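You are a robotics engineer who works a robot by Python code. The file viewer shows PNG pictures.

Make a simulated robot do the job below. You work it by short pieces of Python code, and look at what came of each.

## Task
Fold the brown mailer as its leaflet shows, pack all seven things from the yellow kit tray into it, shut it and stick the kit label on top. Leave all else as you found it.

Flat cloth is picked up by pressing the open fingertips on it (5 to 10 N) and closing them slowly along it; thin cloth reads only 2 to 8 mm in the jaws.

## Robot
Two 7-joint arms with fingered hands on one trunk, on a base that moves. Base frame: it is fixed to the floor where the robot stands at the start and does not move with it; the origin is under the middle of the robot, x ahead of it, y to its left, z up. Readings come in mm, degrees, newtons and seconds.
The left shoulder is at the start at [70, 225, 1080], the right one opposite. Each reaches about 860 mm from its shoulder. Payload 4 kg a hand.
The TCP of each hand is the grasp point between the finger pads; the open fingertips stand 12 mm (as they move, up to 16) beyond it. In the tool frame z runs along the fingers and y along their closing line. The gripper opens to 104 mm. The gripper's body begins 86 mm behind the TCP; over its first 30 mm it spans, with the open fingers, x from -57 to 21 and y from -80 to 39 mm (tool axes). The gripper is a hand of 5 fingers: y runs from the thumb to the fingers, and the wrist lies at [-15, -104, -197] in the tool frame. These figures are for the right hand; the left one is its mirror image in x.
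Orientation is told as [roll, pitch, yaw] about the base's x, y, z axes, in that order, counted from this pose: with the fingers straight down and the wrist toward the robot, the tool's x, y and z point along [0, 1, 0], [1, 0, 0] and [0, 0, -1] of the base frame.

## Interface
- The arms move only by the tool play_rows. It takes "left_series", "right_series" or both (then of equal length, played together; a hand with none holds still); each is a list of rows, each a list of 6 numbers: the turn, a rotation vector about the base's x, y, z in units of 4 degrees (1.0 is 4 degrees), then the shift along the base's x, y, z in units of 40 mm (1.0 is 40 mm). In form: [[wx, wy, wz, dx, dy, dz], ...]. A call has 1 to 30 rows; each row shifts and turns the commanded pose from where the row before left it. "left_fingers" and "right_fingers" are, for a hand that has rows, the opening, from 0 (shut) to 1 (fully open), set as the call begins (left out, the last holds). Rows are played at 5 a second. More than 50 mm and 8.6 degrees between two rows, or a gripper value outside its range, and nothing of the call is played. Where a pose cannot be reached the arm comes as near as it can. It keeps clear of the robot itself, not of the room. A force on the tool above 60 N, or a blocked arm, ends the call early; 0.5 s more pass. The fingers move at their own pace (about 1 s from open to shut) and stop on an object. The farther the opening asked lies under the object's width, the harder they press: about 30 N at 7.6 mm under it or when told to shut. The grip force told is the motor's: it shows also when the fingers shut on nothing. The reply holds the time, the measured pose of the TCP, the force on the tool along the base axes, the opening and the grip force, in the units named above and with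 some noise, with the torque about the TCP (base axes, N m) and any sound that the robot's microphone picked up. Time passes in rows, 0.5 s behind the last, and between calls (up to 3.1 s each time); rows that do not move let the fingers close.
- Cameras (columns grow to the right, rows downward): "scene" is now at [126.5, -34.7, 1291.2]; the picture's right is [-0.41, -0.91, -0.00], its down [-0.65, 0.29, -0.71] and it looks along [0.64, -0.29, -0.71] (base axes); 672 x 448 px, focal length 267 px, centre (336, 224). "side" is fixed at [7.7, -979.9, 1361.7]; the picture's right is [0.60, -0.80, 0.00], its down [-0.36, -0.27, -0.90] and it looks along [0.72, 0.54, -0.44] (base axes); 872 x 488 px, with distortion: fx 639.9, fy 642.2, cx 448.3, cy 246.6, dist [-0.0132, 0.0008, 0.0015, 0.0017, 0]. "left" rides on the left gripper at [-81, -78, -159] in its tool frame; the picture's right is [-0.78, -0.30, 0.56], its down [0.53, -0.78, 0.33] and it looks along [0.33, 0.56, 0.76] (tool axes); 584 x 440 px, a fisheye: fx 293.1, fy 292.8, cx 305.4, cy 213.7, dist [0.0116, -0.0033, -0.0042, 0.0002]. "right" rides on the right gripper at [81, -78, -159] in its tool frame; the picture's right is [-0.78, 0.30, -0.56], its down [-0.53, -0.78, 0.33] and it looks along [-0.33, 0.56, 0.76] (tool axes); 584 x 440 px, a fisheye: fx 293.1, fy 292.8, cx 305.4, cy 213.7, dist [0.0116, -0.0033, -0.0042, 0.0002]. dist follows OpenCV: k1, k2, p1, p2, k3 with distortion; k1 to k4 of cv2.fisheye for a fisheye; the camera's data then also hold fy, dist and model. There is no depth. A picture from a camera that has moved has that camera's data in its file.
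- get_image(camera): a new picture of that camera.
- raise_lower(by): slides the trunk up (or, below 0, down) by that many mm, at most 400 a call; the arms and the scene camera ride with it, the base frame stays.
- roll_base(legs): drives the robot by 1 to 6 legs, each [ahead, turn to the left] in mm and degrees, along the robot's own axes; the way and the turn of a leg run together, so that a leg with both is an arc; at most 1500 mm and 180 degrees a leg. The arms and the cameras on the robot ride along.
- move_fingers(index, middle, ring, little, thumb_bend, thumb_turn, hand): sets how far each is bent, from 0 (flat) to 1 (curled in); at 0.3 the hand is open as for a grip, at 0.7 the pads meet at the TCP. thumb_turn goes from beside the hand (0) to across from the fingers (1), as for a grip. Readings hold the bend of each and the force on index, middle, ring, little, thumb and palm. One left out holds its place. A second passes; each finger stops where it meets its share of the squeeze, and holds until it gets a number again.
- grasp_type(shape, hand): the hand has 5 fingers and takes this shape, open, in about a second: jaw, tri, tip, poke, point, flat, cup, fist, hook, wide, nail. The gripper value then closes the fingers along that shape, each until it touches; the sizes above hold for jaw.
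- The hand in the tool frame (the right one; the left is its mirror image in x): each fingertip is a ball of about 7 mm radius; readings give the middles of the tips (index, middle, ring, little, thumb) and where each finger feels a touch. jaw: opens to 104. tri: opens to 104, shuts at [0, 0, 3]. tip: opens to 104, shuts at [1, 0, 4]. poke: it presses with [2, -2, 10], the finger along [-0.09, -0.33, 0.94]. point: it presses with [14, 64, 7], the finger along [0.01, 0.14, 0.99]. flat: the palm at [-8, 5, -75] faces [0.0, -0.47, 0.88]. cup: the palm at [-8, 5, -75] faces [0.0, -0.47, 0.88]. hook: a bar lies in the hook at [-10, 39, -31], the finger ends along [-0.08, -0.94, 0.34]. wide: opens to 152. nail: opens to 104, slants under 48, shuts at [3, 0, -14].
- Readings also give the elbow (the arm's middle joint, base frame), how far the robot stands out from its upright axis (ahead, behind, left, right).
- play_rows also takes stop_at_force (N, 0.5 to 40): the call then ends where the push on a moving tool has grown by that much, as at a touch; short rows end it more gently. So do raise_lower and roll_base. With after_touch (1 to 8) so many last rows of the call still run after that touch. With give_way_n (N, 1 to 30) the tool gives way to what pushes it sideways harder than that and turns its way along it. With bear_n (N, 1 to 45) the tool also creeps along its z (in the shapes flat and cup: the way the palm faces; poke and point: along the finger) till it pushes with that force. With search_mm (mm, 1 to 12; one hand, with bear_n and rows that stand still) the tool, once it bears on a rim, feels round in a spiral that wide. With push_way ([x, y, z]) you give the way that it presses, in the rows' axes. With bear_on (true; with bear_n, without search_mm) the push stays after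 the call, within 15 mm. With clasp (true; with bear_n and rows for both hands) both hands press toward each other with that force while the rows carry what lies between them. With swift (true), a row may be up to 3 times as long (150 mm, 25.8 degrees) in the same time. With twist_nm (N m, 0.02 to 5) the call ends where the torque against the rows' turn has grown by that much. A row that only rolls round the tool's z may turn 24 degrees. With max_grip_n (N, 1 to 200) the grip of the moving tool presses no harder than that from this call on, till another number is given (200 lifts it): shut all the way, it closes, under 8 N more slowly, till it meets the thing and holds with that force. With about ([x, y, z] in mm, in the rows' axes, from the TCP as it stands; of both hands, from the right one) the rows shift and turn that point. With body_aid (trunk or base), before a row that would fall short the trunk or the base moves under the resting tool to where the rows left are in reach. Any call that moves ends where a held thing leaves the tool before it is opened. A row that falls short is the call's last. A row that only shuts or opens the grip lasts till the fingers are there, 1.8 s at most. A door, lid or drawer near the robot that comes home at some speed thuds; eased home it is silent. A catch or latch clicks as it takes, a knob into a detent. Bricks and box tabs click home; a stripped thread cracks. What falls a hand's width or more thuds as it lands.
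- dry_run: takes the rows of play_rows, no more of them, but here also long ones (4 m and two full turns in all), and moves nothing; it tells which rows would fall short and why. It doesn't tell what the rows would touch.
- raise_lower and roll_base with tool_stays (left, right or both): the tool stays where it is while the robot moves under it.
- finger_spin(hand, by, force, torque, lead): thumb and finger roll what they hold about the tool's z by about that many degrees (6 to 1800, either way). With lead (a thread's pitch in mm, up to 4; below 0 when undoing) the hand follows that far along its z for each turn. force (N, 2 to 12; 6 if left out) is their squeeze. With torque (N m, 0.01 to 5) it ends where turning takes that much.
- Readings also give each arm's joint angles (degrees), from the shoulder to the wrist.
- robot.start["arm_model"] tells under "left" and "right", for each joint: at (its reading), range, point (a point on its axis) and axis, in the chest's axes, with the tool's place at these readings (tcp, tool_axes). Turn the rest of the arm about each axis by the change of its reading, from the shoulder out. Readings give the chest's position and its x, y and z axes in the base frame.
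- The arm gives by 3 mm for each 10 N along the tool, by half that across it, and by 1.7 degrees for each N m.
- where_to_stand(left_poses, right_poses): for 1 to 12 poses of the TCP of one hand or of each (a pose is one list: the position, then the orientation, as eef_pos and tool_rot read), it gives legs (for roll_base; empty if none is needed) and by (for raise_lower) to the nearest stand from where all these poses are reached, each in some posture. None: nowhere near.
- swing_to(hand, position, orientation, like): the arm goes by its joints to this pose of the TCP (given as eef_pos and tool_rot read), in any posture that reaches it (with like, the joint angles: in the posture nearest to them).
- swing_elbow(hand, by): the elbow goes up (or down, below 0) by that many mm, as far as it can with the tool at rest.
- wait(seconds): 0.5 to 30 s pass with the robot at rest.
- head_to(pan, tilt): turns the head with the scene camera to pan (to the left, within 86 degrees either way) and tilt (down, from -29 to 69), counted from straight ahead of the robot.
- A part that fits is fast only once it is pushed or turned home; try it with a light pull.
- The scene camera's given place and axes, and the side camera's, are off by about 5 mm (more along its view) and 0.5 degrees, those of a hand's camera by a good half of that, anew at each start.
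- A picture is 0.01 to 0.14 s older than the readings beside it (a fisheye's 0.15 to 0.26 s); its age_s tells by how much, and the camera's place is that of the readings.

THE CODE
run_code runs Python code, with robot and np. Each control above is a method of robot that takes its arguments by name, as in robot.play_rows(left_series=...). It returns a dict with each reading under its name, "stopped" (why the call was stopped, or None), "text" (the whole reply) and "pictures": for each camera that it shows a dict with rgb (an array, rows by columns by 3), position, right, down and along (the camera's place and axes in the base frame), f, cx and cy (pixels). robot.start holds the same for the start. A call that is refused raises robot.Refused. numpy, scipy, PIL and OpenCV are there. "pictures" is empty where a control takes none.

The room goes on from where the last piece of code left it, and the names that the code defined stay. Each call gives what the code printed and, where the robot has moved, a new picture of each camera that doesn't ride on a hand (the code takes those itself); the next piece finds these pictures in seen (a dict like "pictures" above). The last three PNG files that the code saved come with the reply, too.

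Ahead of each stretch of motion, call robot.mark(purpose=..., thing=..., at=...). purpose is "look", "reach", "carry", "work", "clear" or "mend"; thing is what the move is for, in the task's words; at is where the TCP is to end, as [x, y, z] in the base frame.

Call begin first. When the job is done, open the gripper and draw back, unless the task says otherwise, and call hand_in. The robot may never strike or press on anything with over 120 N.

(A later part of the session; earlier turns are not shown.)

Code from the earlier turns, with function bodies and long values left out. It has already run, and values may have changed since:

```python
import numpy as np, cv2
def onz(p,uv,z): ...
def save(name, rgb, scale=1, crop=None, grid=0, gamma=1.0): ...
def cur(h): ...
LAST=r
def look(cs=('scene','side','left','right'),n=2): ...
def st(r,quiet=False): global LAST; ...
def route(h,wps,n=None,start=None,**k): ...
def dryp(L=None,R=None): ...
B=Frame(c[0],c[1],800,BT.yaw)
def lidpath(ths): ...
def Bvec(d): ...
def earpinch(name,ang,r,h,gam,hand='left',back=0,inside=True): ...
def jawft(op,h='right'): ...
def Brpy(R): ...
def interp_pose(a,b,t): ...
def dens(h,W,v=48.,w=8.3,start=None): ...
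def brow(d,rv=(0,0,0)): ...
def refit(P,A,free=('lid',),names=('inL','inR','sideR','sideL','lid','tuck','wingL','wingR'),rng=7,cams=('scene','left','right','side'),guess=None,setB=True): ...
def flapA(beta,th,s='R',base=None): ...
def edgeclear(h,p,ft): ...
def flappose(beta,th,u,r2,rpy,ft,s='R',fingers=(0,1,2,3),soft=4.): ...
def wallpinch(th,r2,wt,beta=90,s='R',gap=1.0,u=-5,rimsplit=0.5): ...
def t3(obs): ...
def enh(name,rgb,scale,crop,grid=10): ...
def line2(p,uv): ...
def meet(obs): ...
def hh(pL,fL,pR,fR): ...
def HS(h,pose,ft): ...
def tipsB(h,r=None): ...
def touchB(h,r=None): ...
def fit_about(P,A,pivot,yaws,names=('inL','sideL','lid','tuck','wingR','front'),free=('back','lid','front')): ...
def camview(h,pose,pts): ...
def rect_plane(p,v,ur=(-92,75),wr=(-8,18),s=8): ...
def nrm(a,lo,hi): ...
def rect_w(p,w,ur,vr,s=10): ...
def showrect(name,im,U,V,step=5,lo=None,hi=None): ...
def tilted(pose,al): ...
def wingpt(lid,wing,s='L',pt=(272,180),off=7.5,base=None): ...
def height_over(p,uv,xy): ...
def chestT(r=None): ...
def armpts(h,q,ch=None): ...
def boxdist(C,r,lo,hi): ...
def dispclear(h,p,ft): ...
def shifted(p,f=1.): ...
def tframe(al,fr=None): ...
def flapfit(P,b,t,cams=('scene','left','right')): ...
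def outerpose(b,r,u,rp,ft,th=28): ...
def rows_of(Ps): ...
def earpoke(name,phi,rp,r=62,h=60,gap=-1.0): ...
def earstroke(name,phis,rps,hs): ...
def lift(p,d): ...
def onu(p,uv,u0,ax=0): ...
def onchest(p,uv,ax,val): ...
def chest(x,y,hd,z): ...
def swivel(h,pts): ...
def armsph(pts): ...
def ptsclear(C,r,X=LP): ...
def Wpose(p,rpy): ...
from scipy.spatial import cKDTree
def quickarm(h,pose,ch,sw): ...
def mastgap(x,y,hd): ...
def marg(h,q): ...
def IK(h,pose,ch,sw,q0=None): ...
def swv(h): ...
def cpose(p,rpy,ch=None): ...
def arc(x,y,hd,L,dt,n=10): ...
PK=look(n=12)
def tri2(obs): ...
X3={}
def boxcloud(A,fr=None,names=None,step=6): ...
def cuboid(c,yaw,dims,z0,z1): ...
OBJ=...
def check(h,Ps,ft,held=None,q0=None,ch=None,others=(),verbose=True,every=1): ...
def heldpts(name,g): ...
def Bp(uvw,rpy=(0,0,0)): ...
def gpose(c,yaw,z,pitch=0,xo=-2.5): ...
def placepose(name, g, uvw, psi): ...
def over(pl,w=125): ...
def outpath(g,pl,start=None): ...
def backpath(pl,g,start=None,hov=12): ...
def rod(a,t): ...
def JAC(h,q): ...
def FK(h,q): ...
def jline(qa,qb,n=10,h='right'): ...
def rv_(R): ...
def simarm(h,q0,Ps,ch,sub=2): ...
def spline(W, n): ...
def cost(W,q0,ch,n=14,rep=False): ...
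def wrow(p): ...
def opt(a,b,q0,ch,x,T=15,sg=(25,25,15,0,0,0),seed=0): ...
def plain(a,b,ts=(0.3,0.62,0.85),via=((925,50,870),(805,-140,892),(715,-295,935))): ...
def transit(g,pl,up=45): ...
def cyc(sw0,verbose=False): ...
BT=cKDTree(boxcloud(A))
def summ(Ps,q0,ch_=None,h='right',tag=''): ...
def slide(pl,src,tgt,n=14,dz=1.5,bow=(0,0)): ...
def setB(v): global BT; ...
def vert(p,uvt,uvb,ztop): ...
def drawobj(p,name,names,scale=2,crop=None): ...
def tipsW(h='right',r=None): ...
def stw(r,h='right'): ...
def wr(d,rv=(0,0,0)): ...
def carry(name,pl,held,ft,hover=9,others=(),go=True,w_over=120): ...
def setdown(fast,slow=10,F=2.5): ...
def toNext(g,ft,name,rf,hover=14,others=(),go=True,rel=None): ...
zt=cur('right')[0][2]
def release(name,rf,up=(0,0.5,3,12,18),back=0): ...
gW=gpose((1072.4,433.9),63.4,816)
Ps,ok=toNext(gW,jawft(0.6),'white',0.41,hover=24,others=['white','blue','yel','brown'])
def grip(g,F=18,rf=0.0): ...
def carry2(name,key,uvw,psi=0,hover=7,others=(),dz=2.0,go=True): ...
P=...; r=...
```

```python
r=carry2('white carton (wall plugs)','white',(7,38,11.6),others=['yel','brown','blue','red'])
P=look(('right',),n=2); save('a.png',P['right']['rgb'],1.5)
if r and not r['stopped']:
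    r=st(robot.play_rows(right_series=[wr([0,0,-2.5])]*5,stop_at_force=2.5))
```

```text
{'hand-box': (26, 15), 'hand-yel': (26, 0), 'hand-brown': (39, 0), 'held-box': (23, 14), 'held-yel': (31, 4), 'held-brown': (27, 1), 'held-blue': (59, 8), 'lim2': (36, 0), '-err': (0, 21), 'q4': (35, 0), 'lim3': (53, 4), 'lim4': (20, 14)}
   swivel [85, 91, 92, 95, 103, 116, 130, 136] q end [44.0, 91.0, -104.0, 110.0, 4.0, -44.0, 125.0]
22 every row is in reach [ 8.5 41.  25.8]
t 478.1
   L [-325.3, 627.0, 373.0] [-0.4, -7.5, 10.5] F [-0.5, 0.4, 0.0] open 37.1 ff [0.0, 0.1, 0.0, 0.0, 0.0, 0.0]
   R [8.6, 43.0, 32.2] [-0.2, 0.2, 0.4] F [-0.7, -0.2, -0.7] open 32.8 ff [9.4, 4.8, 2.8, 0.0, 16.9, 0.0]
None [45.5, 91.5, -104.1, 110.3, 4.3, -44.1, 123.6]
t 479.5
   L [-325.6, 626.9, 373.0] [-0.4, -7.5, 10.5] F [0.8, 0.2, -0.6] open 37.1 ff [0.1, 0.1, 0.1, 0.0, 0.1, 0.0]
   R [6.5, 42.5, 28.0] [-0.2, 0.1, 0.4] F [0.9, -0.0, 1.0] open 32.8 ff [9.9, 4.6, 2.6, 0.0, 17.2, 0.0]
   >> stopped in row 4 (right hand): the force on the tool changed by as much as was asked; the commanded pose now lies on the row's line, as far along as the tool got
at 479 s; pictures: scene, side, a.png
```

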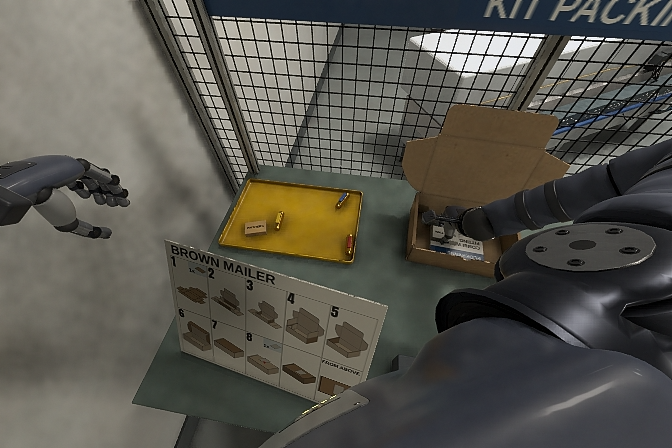

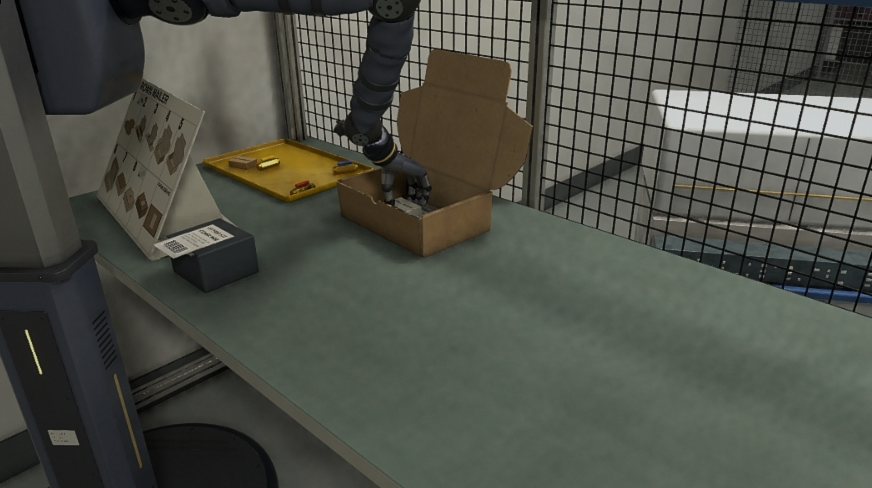

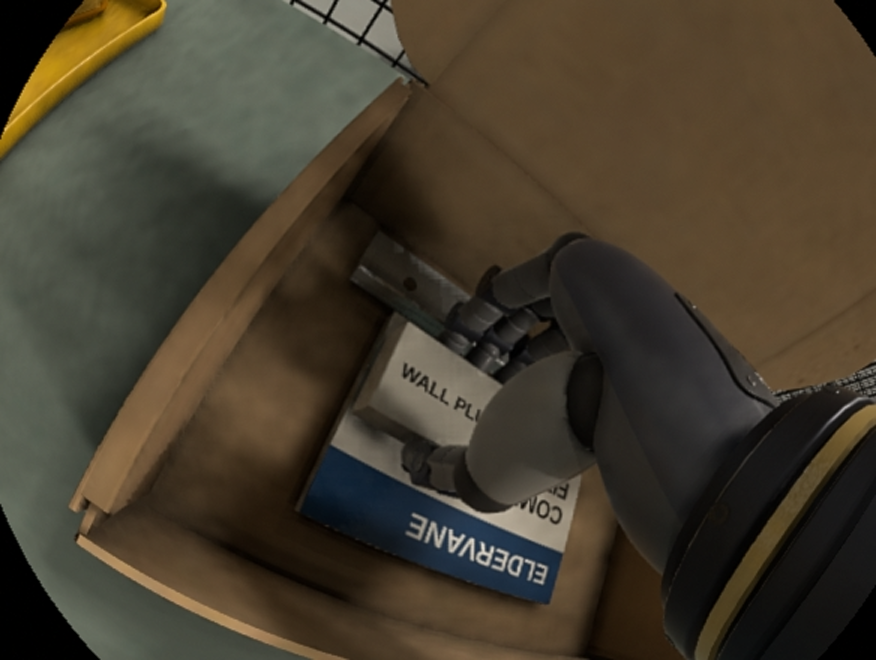

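```python
release('white carton (wall plugs)',0.35)
gBr=gpose((982.2,433.5),13,815.5)
Ps,ok=toNext(gBr,jawft(0.57),'brown',0.39,hover=24,others=['blue','yel','brown','red'])
if ok:
    robot.mark(purpose='reach',thing='brown carton (washers) in the kit tray',at=gBr[0].round().tolist())
```

```text
t 481.9
   L [-325.4, 627.0, 373.0] [-0.4, -7.5, 10.5] F [-0.4, -0.8, 0.0] open 37.1 ff [0.1, 0.0, 0.0, 0.0, 0.1, 0.0]
   R [6.1, 43.2, 59.1] [-0.2, 0.2, 0.4] F [-0.2, -0.1, -0.4] open 53.5 ff [0.0, 0.1, 0.0, 0.0, 0.1, 0.1]
None
{'hand-box': (25, 4), 'hand-yel': (21, 18), 'hand-brown': (9, 18), 'lim4': (19, 3), '-err': (0, 18), 'lim6': (34, 10), 'lim2': (34, 18)}
   swivel [131, 117, 102, 90, 83, 79, 79] q end [58.0, 11.0, -89.0, 60.0, 25.0, -66.0, 91.0]
18 every row is in reach
at 482 s; pictures: scene, side
```

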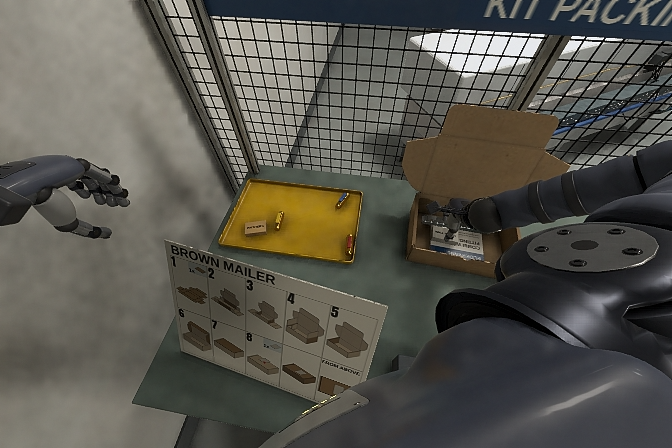

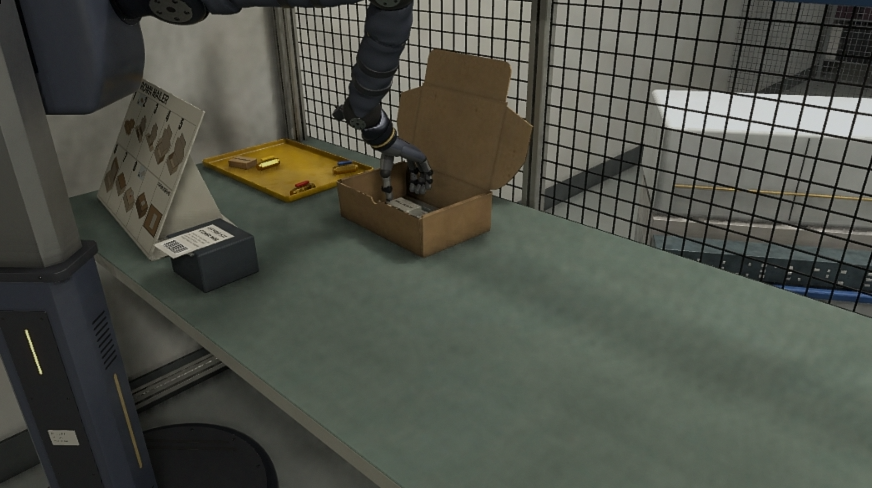

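```python
def reach_grip(Ps,g,rf,F=18):
    Ps=Ps+[(g[0]+[0,0,d],g[1]) for d in (12,4,0)]
    r=stw(robot.play_rows(right_series=rows_of([cur('right')]+Ps),right_fingers=rf))
    if r['stopped'] or np.linalg.norm(r['right_contact_force'])>4 or np.linalg.norm(np.array(r['right_eef_pos'])-g[0])>5: print('CHECK'); return None
    r=stw(robot.play_rows(right_series=[wr([0,0,0])]*3,right_fingers=0.0,max_grip_n=F)); print(tipsW()[[0,1,4]].tolist(),r['right_touch']); return r
r=reach_grip(Ps,gBr,0.39)
if r and 26<r['right_opening']<46:
    r=carry2('brown carton (washers)','brown',(7,-36,11.6),others=['yel','blue','red'])
    P=look(('right',),n=2); save('a.png',P['right']['rgb'],1.5)
    if r and not r['stopped']:
        r=st(robot.play_rows(right_series=[wr([0,0,-2.5])]*5,stop_at_force=2.5))
```

```text
t 486.5 None [983.8, 435.9, 818.1] [0.0, -0.1, 12.8] F [-0.1, 0.7, -0.2] open 59.9 ff [0.1, 0.1, 0.0, 0.0, 0.0, 0.0]
t 488.3 None [983.6, 435.8, 818.2] [0.0, -0.1, 12.8] F [-0.5, -1.2, -0.2] open 32.8 ff [10.5, 4.9, 2.2, 0.0, 17.5, 0.0]
[[1006.1, 447.7, 814.9], [1008.0, 430.3, 813.7], [956.7, 431.4, 815.0]] [[5.8, 19.6, 3.7], [-11.3, 19.5, 3.4], [-27.3, 17.5, 0.2], None, [0.5, -22.0, 3.0]]
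{'hand-box': (26, 14), 'hand-yel': (17, 0), 'held-box': (24, 14), 'held-yel': (20, 1), 'lim2': (34, 0), '-err': (0, 22), 'lim6': (34, 6), 'lim4': (19, 13), 'lim3': (30, 22)}
   swivel [79, 79, 83, 91, 102, 119, 135, 144] q end [51.0, 98.0, -116.0, 106.0, -7.0, -34.0, 133.0]
23 every row is in reach [  9.1 -33.   24.8]
t 493.4
   L [-325.3, 626.9, 373.0] [-0.4, -7.5, 10.5] F [-0.5, -0.1, -0.4] open 37.1 ff [0.0, 0.1, 0.0, 0.0, 0.1, 0.0]
   R [8.5, -31.2, 35.3] [0.3, -0.2, -0.1] F [1.3, -0.1, 0.4] open 32.6 ff [9.7, 5.6, 2.9, 0.0, 18.2, 0.0]
None [51.7, 98.2, -116.4, 106.2, -7.2, -34.2, 132.8]
t 494.9
   L [-325.7, 626.9, 373.0] [-0.4, -7.5, 10.5] F [1.1, 0.2, -0.2] open 37.1 ff [0.0, 0.0, 0.0, 0.0, 0.0, 0.0]
   R [7.8, -33.1, 25.3] [0.3, -0.2, -0.1] F [0.1, -0.3, 1.8] open 32.9 ff [9.8, 5.6, 3.0, 0.0, 18.5, 0.0]
   >> stopped in row 5 (right hand): the force on the tool changed by as much as was asked; the commanded pose now lies on the row's line, as far along as the tool got
at 495 s; pictures: scene, side, a.png
```

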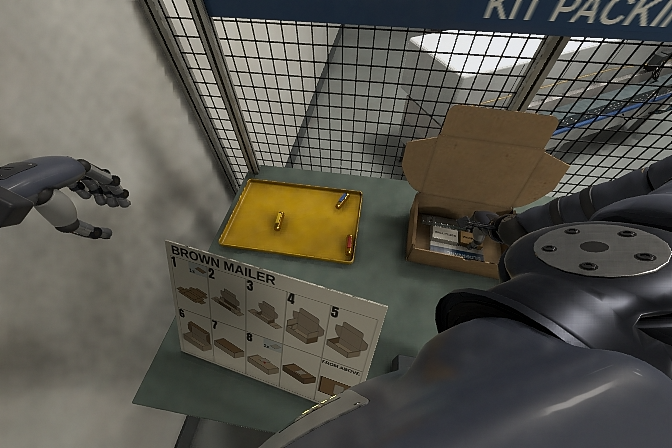

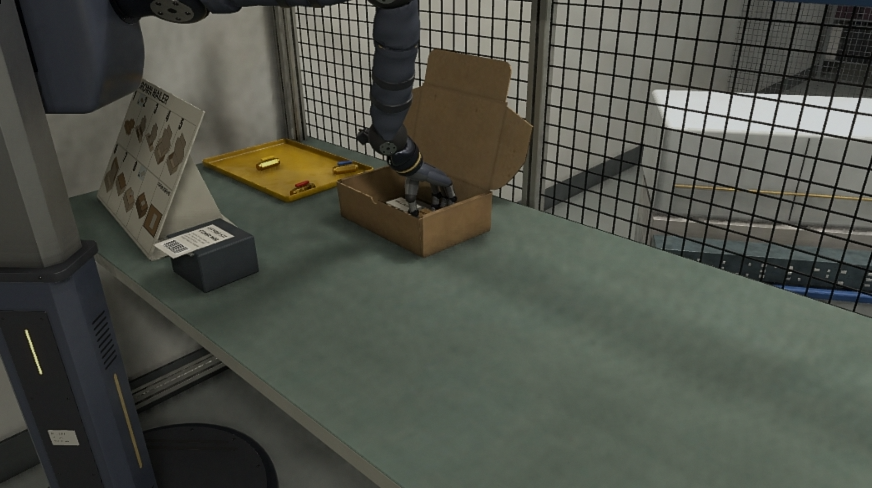

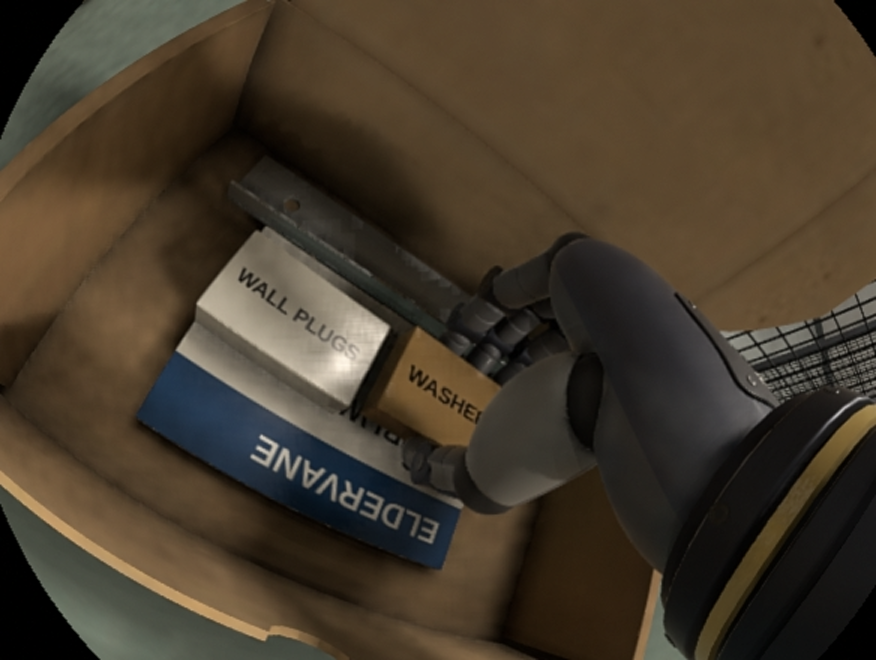

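```python
release('brown carton (washers)',0.34)
P=look(('right',),n=3); save('a.png',P['right']['rgb'],2,grid=20)
def cubB(c,dims,w0,w1): 
    X=cuboid(B.w([c[0],c[1],0])[:2],B.yaw,dims,800+w0,800+w1); return X
OBJ['inW']=cubB((5,39),(43,71),11.6,31); OBJ['inB']=cubB((6,-36),(41.4,61),11.6,29.6)
for u in (-44,-48,-52):
  for pit in (0,8):
    p=Bp([u,36,25.5],(0,pit,0)); o=[]
    for op in (0.2,0.3):
        C,rr,nm=HS('right',p,jawft(op)); d1=cKDTree(np.vstack([OBJ['inW'],OBJ['inB']])).query(C)[0]-rr; d2=BT.query(C)[0]-rr
        o.append((round(d1.min()),str(nm[d1.argmin()]),round(d2.min()),str(nm[d2.argmin()])))
    print(u,pit,o)
```

```text
t 497.3
   L [-325.4, 627.0, 373.0] [-0.4, -7.5, 10.5] F [-0.2, 0.2, -0.7] open 37.1 ff [0.1, 0.0, 0.0, 0.1, 0.0, 0.1]
   R [8.2, -32.5, 58.3] [0.3, -0.2, -0.1] F [-0.3, 0.1, -0.2] open 51.3 ff [0.1, 0.0, 0.1, 0.0, 0.1, 0.0]
None
-44 0 [(-5, 'middle', 11, 'thenar'), (-5, 'ring', 8, 'thenar')]
-44 8 [(-7, 'ring', 18, 'thumb'), (-7, 'ring', 12, 'thumb')]
-48 0 [(-5, 'middle', 7, 'thenar'), (-5, 'middle', 4, 'thenar')]
-48 8 [(-6, 'ring', 14, 'thumb'), (-6, 'ring', 8, 'thumb')]
-52 0 [(-4, 'middle', 3, 'thenar'), (-5, 'middle', 1, 'thumb')]
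-52 8 [(-6, 'ring', 10, 'thumb'), (-6, 'index', 4, 'thumb')]
at 497 s; pictures: scene, side, a.png
```

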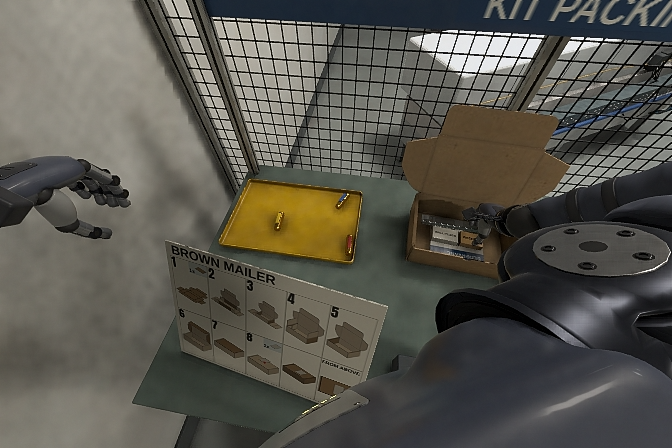

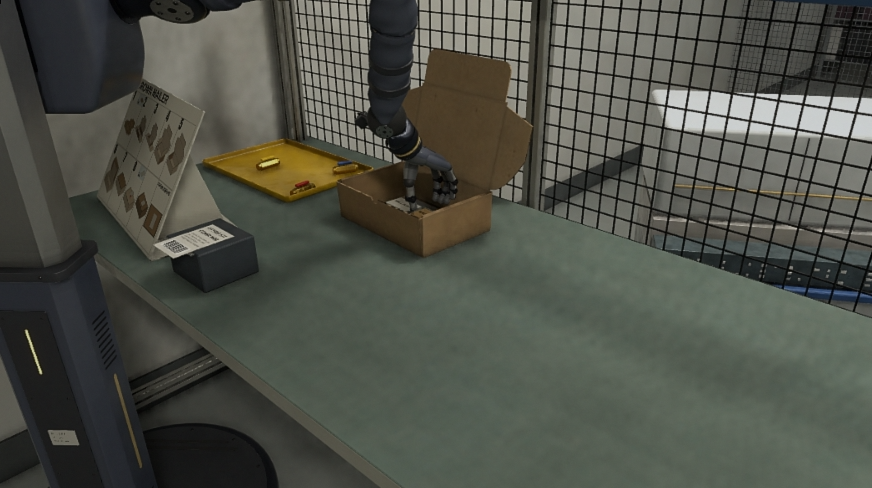

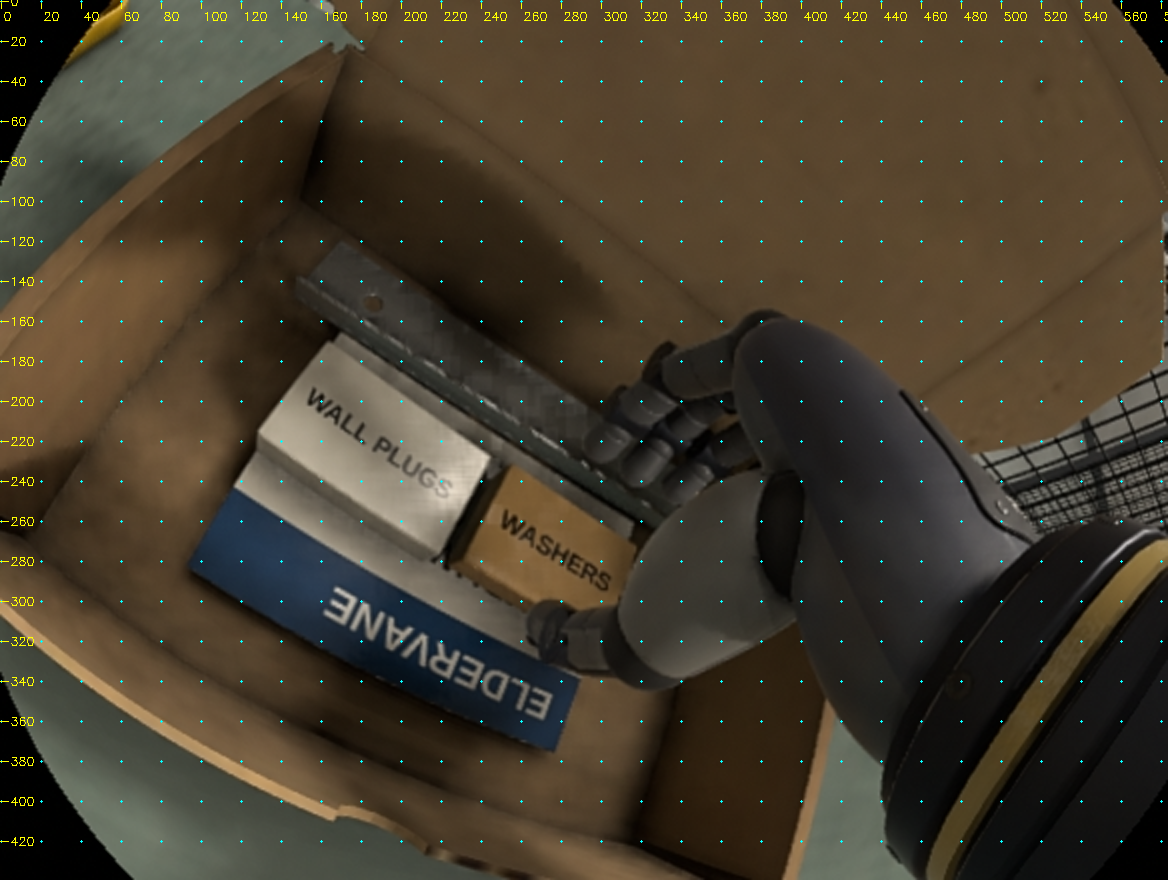

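```python
for uv,z in [((167,166),31),((244,227),31),((219,277),31),((128,215),31),((254,232),29.6),((230,279),29.6)]: print(B.l(np.ravel(onz(P['right'],uv,800+z))).round(1),end=' ')
gY=gpose((1016.3,368),86,814)
Ps,ok=toNext(gY,jawft(0.4),'yel',0.27,hover=26,others=['blue','yel','red'])
if ok:
    robot.mark(purpose='reach',thing='yellow-handled valve in the kit tray',at=gY[0].round().tolist())
    r=reach_grip(Ps,gY,0.27,F=22)
    P=look(('right',),n=2); save('a.png',P['right']['rgb'],3,crop=(180,180,420,400))
```

```text
[31.6 74.  31. ] [24.9  3.9 31. ] [-16.5   4.3  31. ] [-13.5  75.9  31. ] [26.5 -4.8 29.6] [-13.6  -3.5  29.6] {'hand-box': (24, 5), 'hand-yel': (10, 20), 'lim4': (21, 4), '-err': (0, 20), 'q4': (59, 20), 'lim3': (50, 16), 'lim2': (52, 20)}
   swivel [141, 131, 117, 104, 98, 97, 94] q end [61.0, 30.0, -92.0, 59.0, 98.0, -30.0, -34.0]
20 every row is in reach
t 502.3 None [1012.3, 367.1, 815.7] [0.0, 0.4, 86.2] F [0.1, -0.1, -0.6] open 40.5 ff [0.0, 0.0, 0.1, 0.0, 0.0, 0.0]
t 504.0 None [1012.1, 367.2, 815.7] [0.0, 0.4, 86.2] F [-0.4, -0.5, -0.6] open 15.8 ff [12.6, 4.9, 2.0, 0.1, 20.0, 0.0]
[[1008.0, 382.9, 811.6], [1023.8, 380.3, 812.4], [1010.3, 351.3, 813.6]] [[5.2, 11.9, 3.4], [-10.8, 10.5, 1.8], [-27.0, 7.8, 1.8], None, [0.6, -11.0, 3.3]]
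at 504 s; pictures: scene, side, a.png
```

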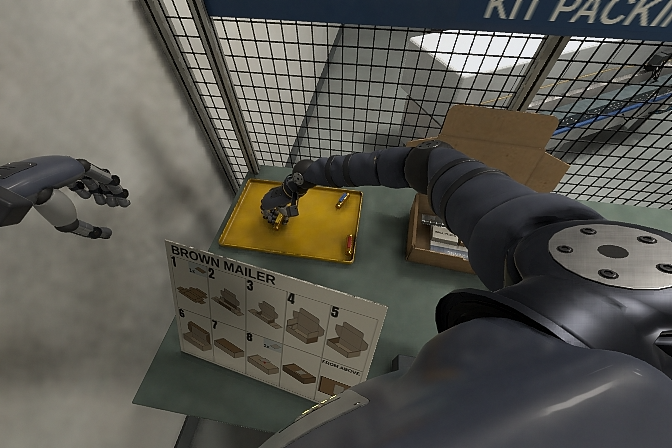

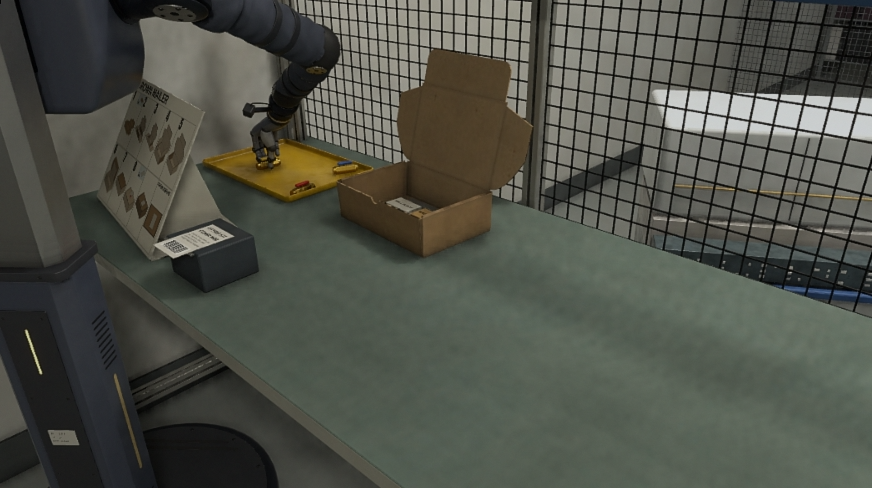

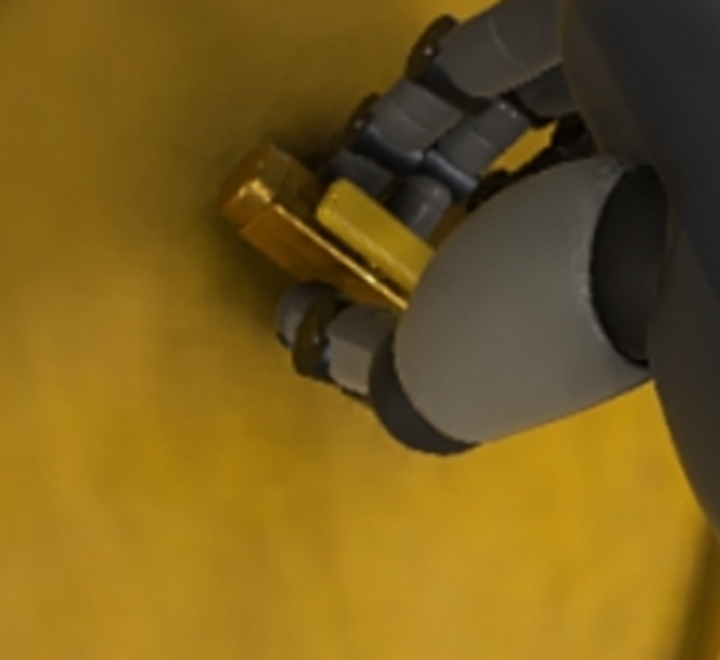

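```python
r=carry2('yellow-handled valve','yel',(7,40,31),others=['blue','red'],dz=0)
P=look(('right',),n=2); save('a.png',P['right']['rgb'],1.5)
if r and not r['stopped'] and r['right_opening']>10:
    r=st(robot.play_rows(right_series=[wr([0,0,-2.5])]*6,stop_at_force=2.5))
```

```text
{'hand-box': (27, 16), 'held-box': (25, 16), 'lim2': (53, 0), '-err': (0, 21), 'lim3': (48, 4), 'lim4': (20, 15)}
   swivel [92, 96, 98, 99, 104, 114, 127, 134] q end [45.0, 94.0, -102.0, 113.0, 7.0, -44.0, 121.0]
22 every row is in reach [ 6.7 43.4 43.7]
t 508.9
   L [-325.4, 626.9, 373.1] [-0.4, -7.5, 10.5] F [0.2, 0.1, 0.0] open 37.1 ff [0.1, 0.0, 0.1, 0.0, 0.0, 0.1]
   R [6.9, 43.1, 52.1] [-0.1, 0.0, -0.1] F [-0.2, 0.1, -2.3] open 15.0 ff [11.0, 5.2, 1.6, 0.1, 17.1, 0.0]
None [43.0, 94.2, -99.5, 113.2, 7.0, -44.9, 121.0]
t 510.2
   L [-325.6, 626.9, 373.0] [-0.4, -7.5, 10.5] F [0.2, -0.2, 0.2] open 37.1 ff [0.0, 0.1, 0.0, 0.1, 0.0, 0.0]
   R [7.0, 42.8, 48.5] [-0.2, 0.0, -0.1] F [0.5, -0.8, -0.5] open 14.9 ff [11.2, 5.2, 2.5, 0.0, 17.6, 0.1]
   >> stopped in row 4 (right hand): the force on the tool changed by as much as was asked; the commanded pose now lies on the row's line, as far along as the tool got
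at 510 s; pictures: scene, side, a.png
```

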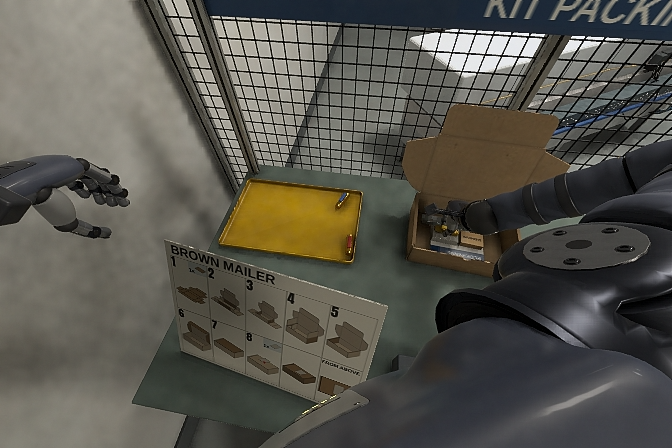

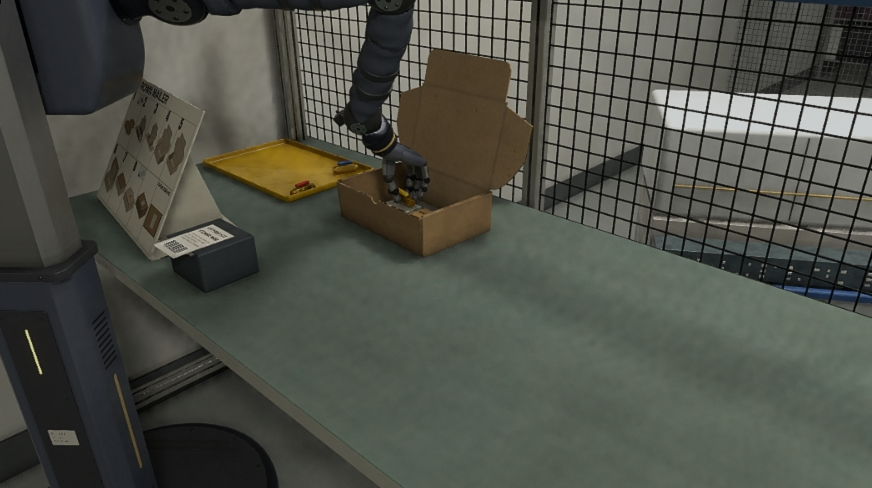

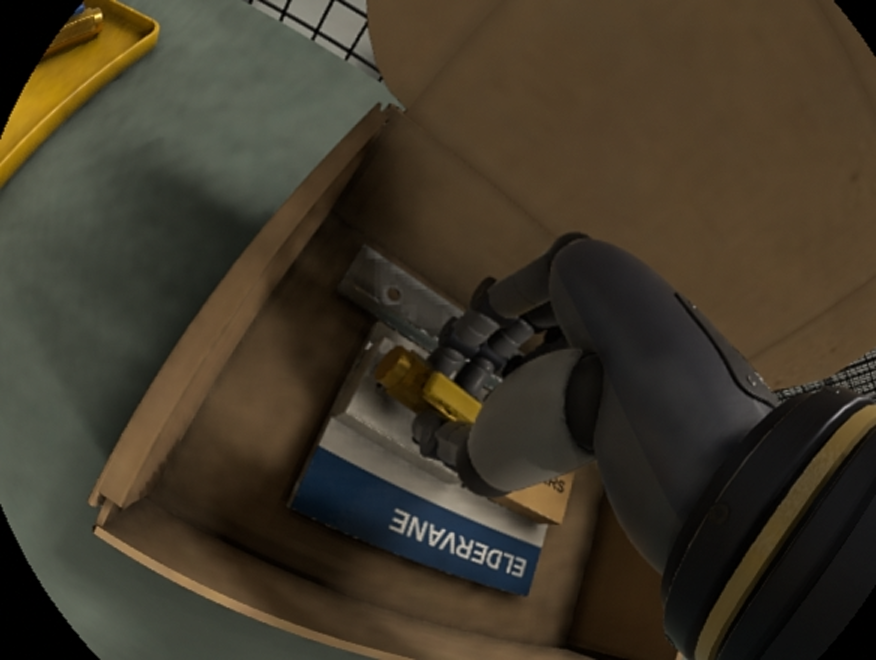

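```python
robot.mark(purpose='clear',thing='yellow-handled valve',at=B.w([7,43,80]).round().tolist())
r=st(robot.play_rows(right_series=[wr([0,0,-1]),wr([0,0,0]),wr([0,0,0])],right_fingers=0.22))
P=look(('right',),n=2); save('a.png',P['right']['rgb'],3,crop=(180,180,420,400))
r=st(robot.play_rows(right_series=[wr([0,0,d]) for d in (1,4,12,18)],right_fingers=0.27))
P=look(('right',),n=2); save('b.png',P['right']['rgb'],3,crop=(180,180,420,400))
```

```text
t 511.2
   L [-325.6, 626.9, 373.1] [-0.4, -7.5, 10.5] F [0.3, 0.7, 0.2] open 37.1 ff [0.0, 0.0, 0.0, 0.0, 0.0, 0.0]
   R [8.0, 42.4, 47.4] [-0.2, 0.0, -0.1] F [0.7, -0.2, 0.1] open 32.2 ff [0.0, 0.0, 0.0, 0.0, 0.0, 0.1]
t 512.5
   L [-325.9, 627.0, 373.1] [-0.4, -7.5, 10.5] F [-1.3, 0.4, 0.1] open 37.1 ff [0.0, 0.1, 0.0, 0.1, 0.1, 0.1]
   R [8.4, 44.8, 82.6] [-0.2, 0.0, -0.2] F [-1.0, 0.6, -0.3] open 38.6 ff [0.0, 0.0, 0.0, 0.0, 0.1, 0.0]
at 512 s; pictures: scene, side, a.png, b.png
```

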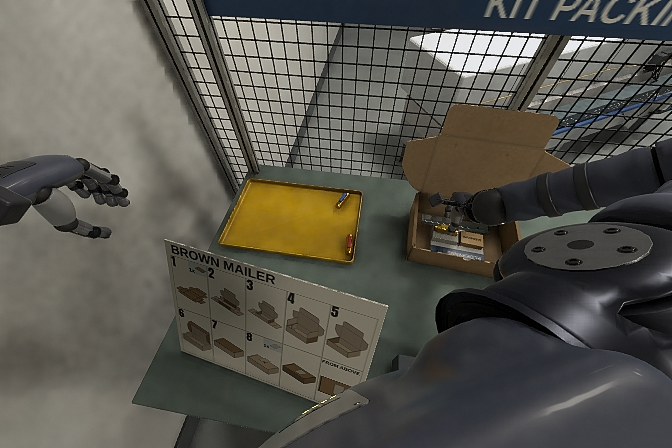

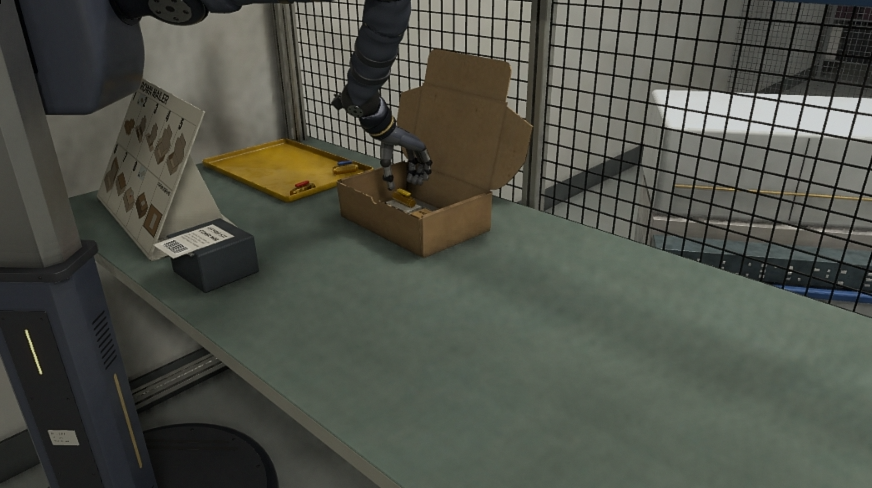

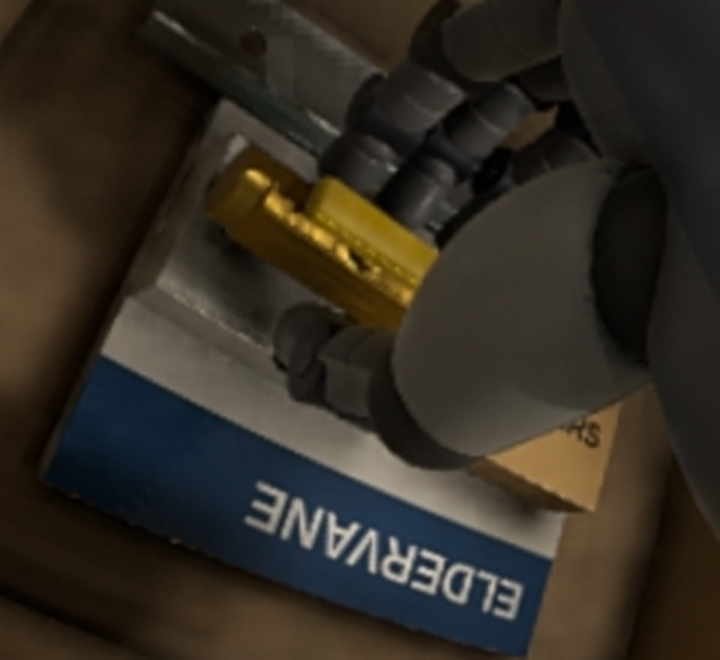

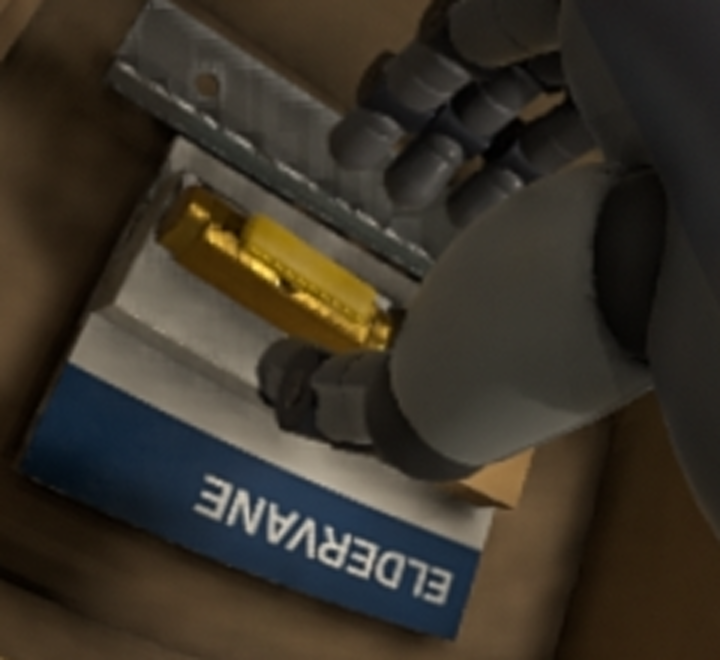

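```python
RP_=[np.ravel(onz(PK['right'],uv,817)) for uv in [(160,369.8),(240,330.3),(251,282),(228.5,230),(131,358),(116,322)]]
print(np.round(RP_,1))
def seg(a,b,e0=-0.6,e1=1.6): return np.array([a+(b-a)*t for t in np.linspace(e0,e1,150)])
OBJ['rim']=np.vstack([seg(RP_[0],RP_[1],-0.2,1.3),seg(RP_[2],RP_[3],-0.7,2),seg(RP_[4],RP_[5],-0.4,3)])
OBJ['rim']=np.vstack([OBJ['rim'],OBJ['rim']-[0,0,6]])
gBl=gpose((1106.7-3,173.7+1.5),63,813.5)
Ps,ok=toNext(gBl,jawft(0.38),'blue',0.26,hover=26,others=['blue','red','rim'])
```

```text
[[ 918.2  131.8  817. ]
 [1079.9  118.3  817. ]
 [1152.4  185.   817. ]
 [1164.5  296.7  817. ]
 [ 886.5  169.4  817. ]
 [ 892.6  228.8  817. ]]
{'arm-box': (57, 15), 'hand-box': (24, 3), 'hand-blue': (10, 15), 'hand-rim': (6, 15), 'lim4': (20, 2), '-err': (0, 15), 'lim3': (53, 12)}
   swivel [129, 116, 106, 103, 103, 104] q end [57.0, 54.0, -91.0, 69.0, 98.0, -22.0, -23.0]
15 every row is in reach
at 512 s; pictures: scene, side
```

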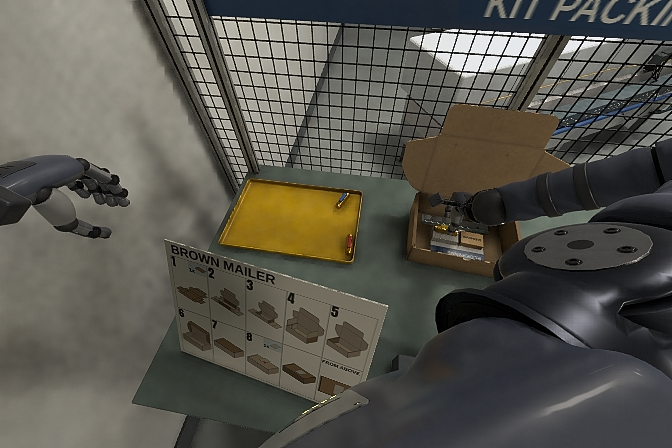

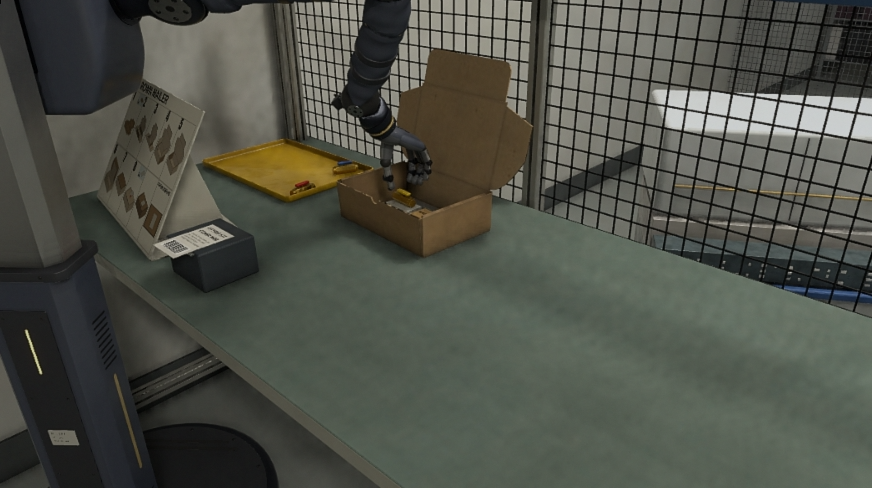

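```python
gBl=gpose((1106.7-2.5,173.7+1.3),63,813.5,pitch=-2)
Ps,ok=toNext(gBl,jawft(0.38),'blue',0.26,hover=26,others=['blue','red','rim'])
robot.mark(purpose='reach',thing='blue-handled valve in the kit tray',at=gBl[0].round().tolist())
r=reach_grip(Ps,gBl,0.26,F=22)
P=look(('right',),n=2); save('a.png',P['right']['rgb'],3,crop=(180,180,420,400))
if r and 10<r['right_opening']<24:
    r=carry2('blue-handled valve','blue',(6,-37,29.6),others=['red'],dz=0,hover=9)
    P=look(('right',),n=2); save('b.png',P['right']['rgb'],1.5)
    if r and not r['stopped'] and r['right_opening']>10:
        r=st(robot.play_rows(right_series=[wr([0,0,-2.5])]*6,stop_at_force=2.5))
```

```text
{'arm-box': (54, 15), 'hand-box': (24, 3), 'hand-blue': (10, 15), 'hand-rim': (6, 15), 'lim4': (20, 2), '-err': (0, 15), 'lim3': (50, 12)}
   swivel [129, 116, 106, 103, 105, 105] q end [58.0, 54.0, -93.0, 69.0, 102.0, -19.0, -27.0]
15 every row is in reach
t 516.5 None [1100.7, 173.8, 816.6] [0.0, -2.0, 63.0] F [-0.7, -0.9, 1.2] open 40.2 ff [0.1, 0.1, 0.0, 0.0, 1.8, 0.1]
t 518.4 None [1101.1, 173.6, 815.4] [0.0, -2.1, 63.0] F [1.2, 0.7, 1.3] open 16.1 ff [11.0, 6.0, 1.9, 0.1, 18.8, 0.1]
[[1103.3, 191.7, 812.7], [1117.0, 181.4, 812.6], [1092.4, 160.4, 812.5]] [[7.1, 12.3, 4.8], [-10.1, 10.0, 4.6], [-26.9, 6.4, 1.8], None, [0.9, -11.6, 2.0]]
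{'arm-box': (53, 0), 'hand-box': (28, 13), 'held-box': (25, 12), 'lim3': (47, 3), '-err': (0, 20), 'lim4': (18, 12)}
   swivel [105, 108, 104, 105, 114, 131, 142] q end [48.0, 100.0, -112.0, 110.0, -9.0, -37.0, 133.0]
21 every row is in reach [  3.4 -32.1  42. ]
t 523.1
   L [-325.3, 626.9, 373.1] [-0.4, -7.5, 10.5] F [0.1, -0.2, -0.5] open 37.1 ff [0.0, 0.0, 0.1, 0.0, 0.0, 0.0]
   R [4.0, -31.0, 50.7] [-0.1, -2.0, 0.0] F [-0.3, 0.1, -1.5] open 15.4 ff [9.1, 6.1, 2.2, 0.0, 19.0, 0.0]
None [49.5, 100.9, -113.6, 110.3, -8.1, -37.0, 132.1]
t 524.5
   L [-325.5, 626.9, 373.0] [-0.4, -7.5, 10.5] F [-0.3, -0.2, 0.6] open 37.1 ff [0.0, 0.0, 0.1, 0.1, 0.1, 0.0]
   R [2.2, -31.0, 45.7] [-0.2, -2.0, 0.1] F [0.1, 0.3, -0.3] open 15.3 ff [8.7, 6.5, 2.4, 0.0, 18.9, 0.1]
   >> stopped in row 4 (right hand): the force on the tool changed by as much as was asked; the commanded pose now lies on the row's line, as far along as the tool got
at 524 s; pictures: scene, side, a.png, b.png
```

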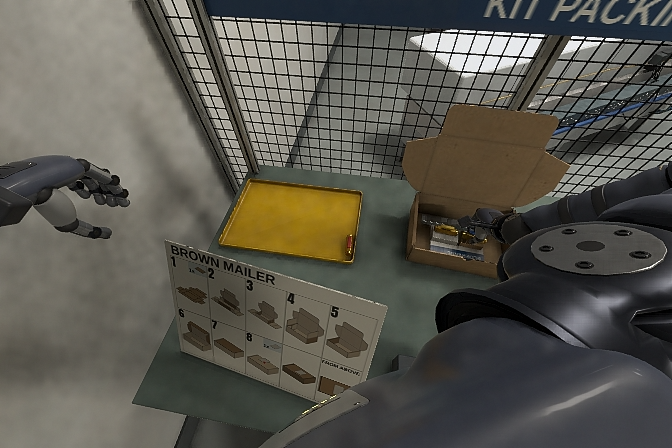

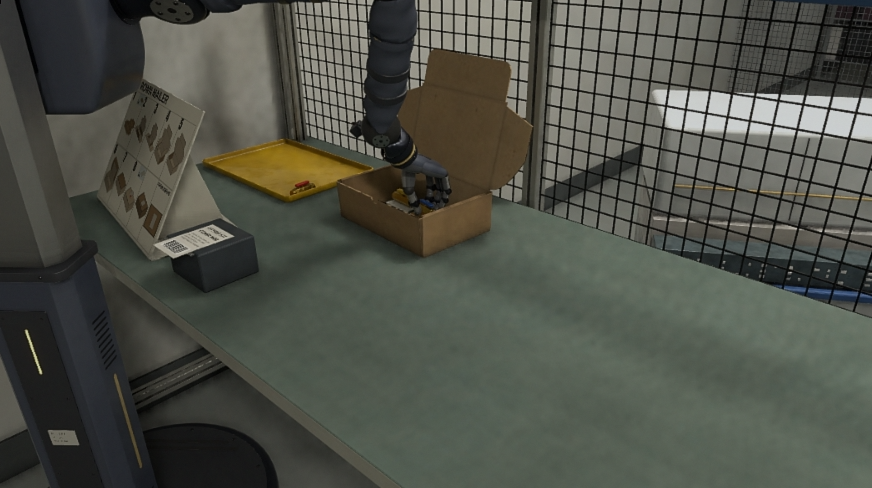

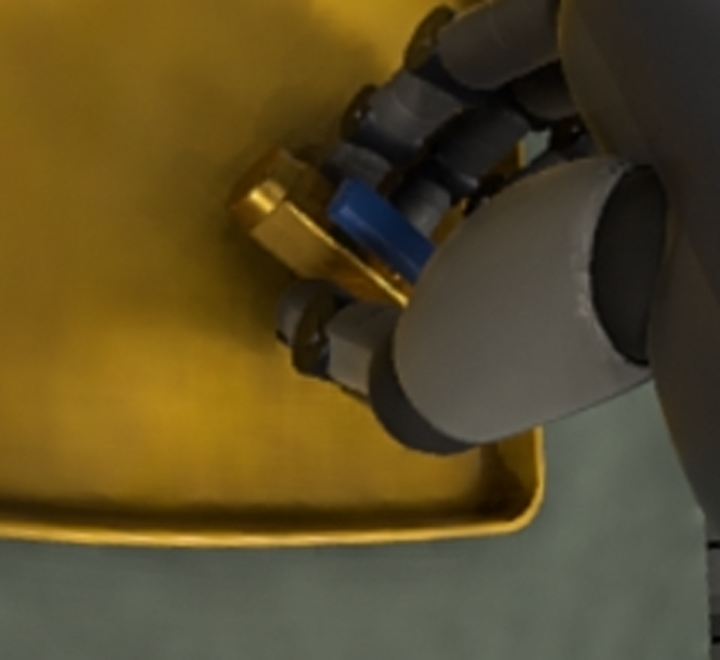

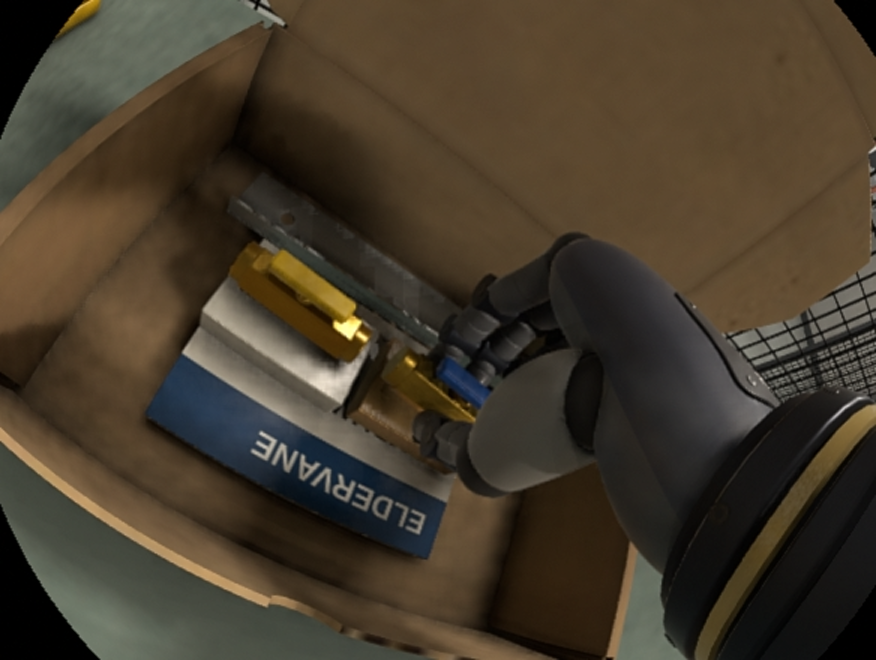

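```python
robot.mark(purpose='clear',thing='blue-handled valve',at=B.w([3,-31,80]).round().tolist())
r=st(robot.play_rows(right_series=[wr([0,0,d]) for d in (-1,0,0,1,4,12,18)],right_fingers=0.23))
P=look(('right',),n=2); save('b.png',P['right']['rgb'],3,crop=(130,130,420,400))
gR=gpose((939.8,147.6),-6,815,xo=1)
pr=cur('right'); Ps=route('right',[over(pr,122),(B.w([-30,215,118]),interp_pose(pr,gR,0.7)[1]),(gR[0]+[0,0,50],gR[1])])
check('right',Ps,jawft(0.8),others=['red','rim']); d=dryp(R=Ps+[gR]); print(d)
if 'every row' in d:
    robot.mark(purpose='reach',thing='red-handled valve in the kit tray',at=gR[0].round().tolist())
    r=stw(robot.play_rows(right_series=rows_of([pr]+Ps),right_fingers=0.6))
    r=stw(robot.grasp_type(shape='tip',hand='right')); print(LAST['right_fingertips'])
    P=look(('right',),n=3); drawobj(P['right'],'a.png',X3,4,crop=(150,130,420,400))
```

```text
t 526.4
   L [-325.5, 627.0, 373.1] [-0.4, -7.5, 10.5] F [-0.2, 0.5, 0.3] open 37.1 ff [0.0, 0.1, 0.0, 0.0, 0.0, 0.1]
   R [3.4, -30.8, 81.1] [-0.2, -2.0, -0.0] F [-0.3, 0.5, 0.3] open 36.7 ff [0.0, 0.0, 0.1, 0.0, 0.0, 0.1]
{'hand-box': (24, 5), 'hand-red': (37, 11), 'hand-rim': (40, 11), 'lim4': (16, 5), '-err': (0, 11)}
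   swivel [140, 127, 110, 96] q end [50.0, 57.0, -90.0, 118.0, 19.0, -86.0, 115.0]
every row is in reach
t 529.2 None [941.2, 149.8, 866.4] [0.1, -0.2, -5.9] F [-0.1, -0.6, 0.2] open 89.5 ff [0.0, 0.0, 0.0, 0.0, 0.1, 0.0]
t 530.1 None [941.2, 150.1, 866.2] [0.1, -0.2, -5.9] F [-0.4, 0.0, 0.4] open 97.6 ff [0.0, 0.0, 0.0, 0.1, 0.1, 0.0]
[[0.8, 59.1, 1.6], [-10.1, -3.7, -41.7], [-25.1, -6.8, -52.6], [-36.1, -8.1, -55.1], [-0.2, -60.1, 2.2]]
at 531 s; pictures: scene, side, b.png, a.png
```

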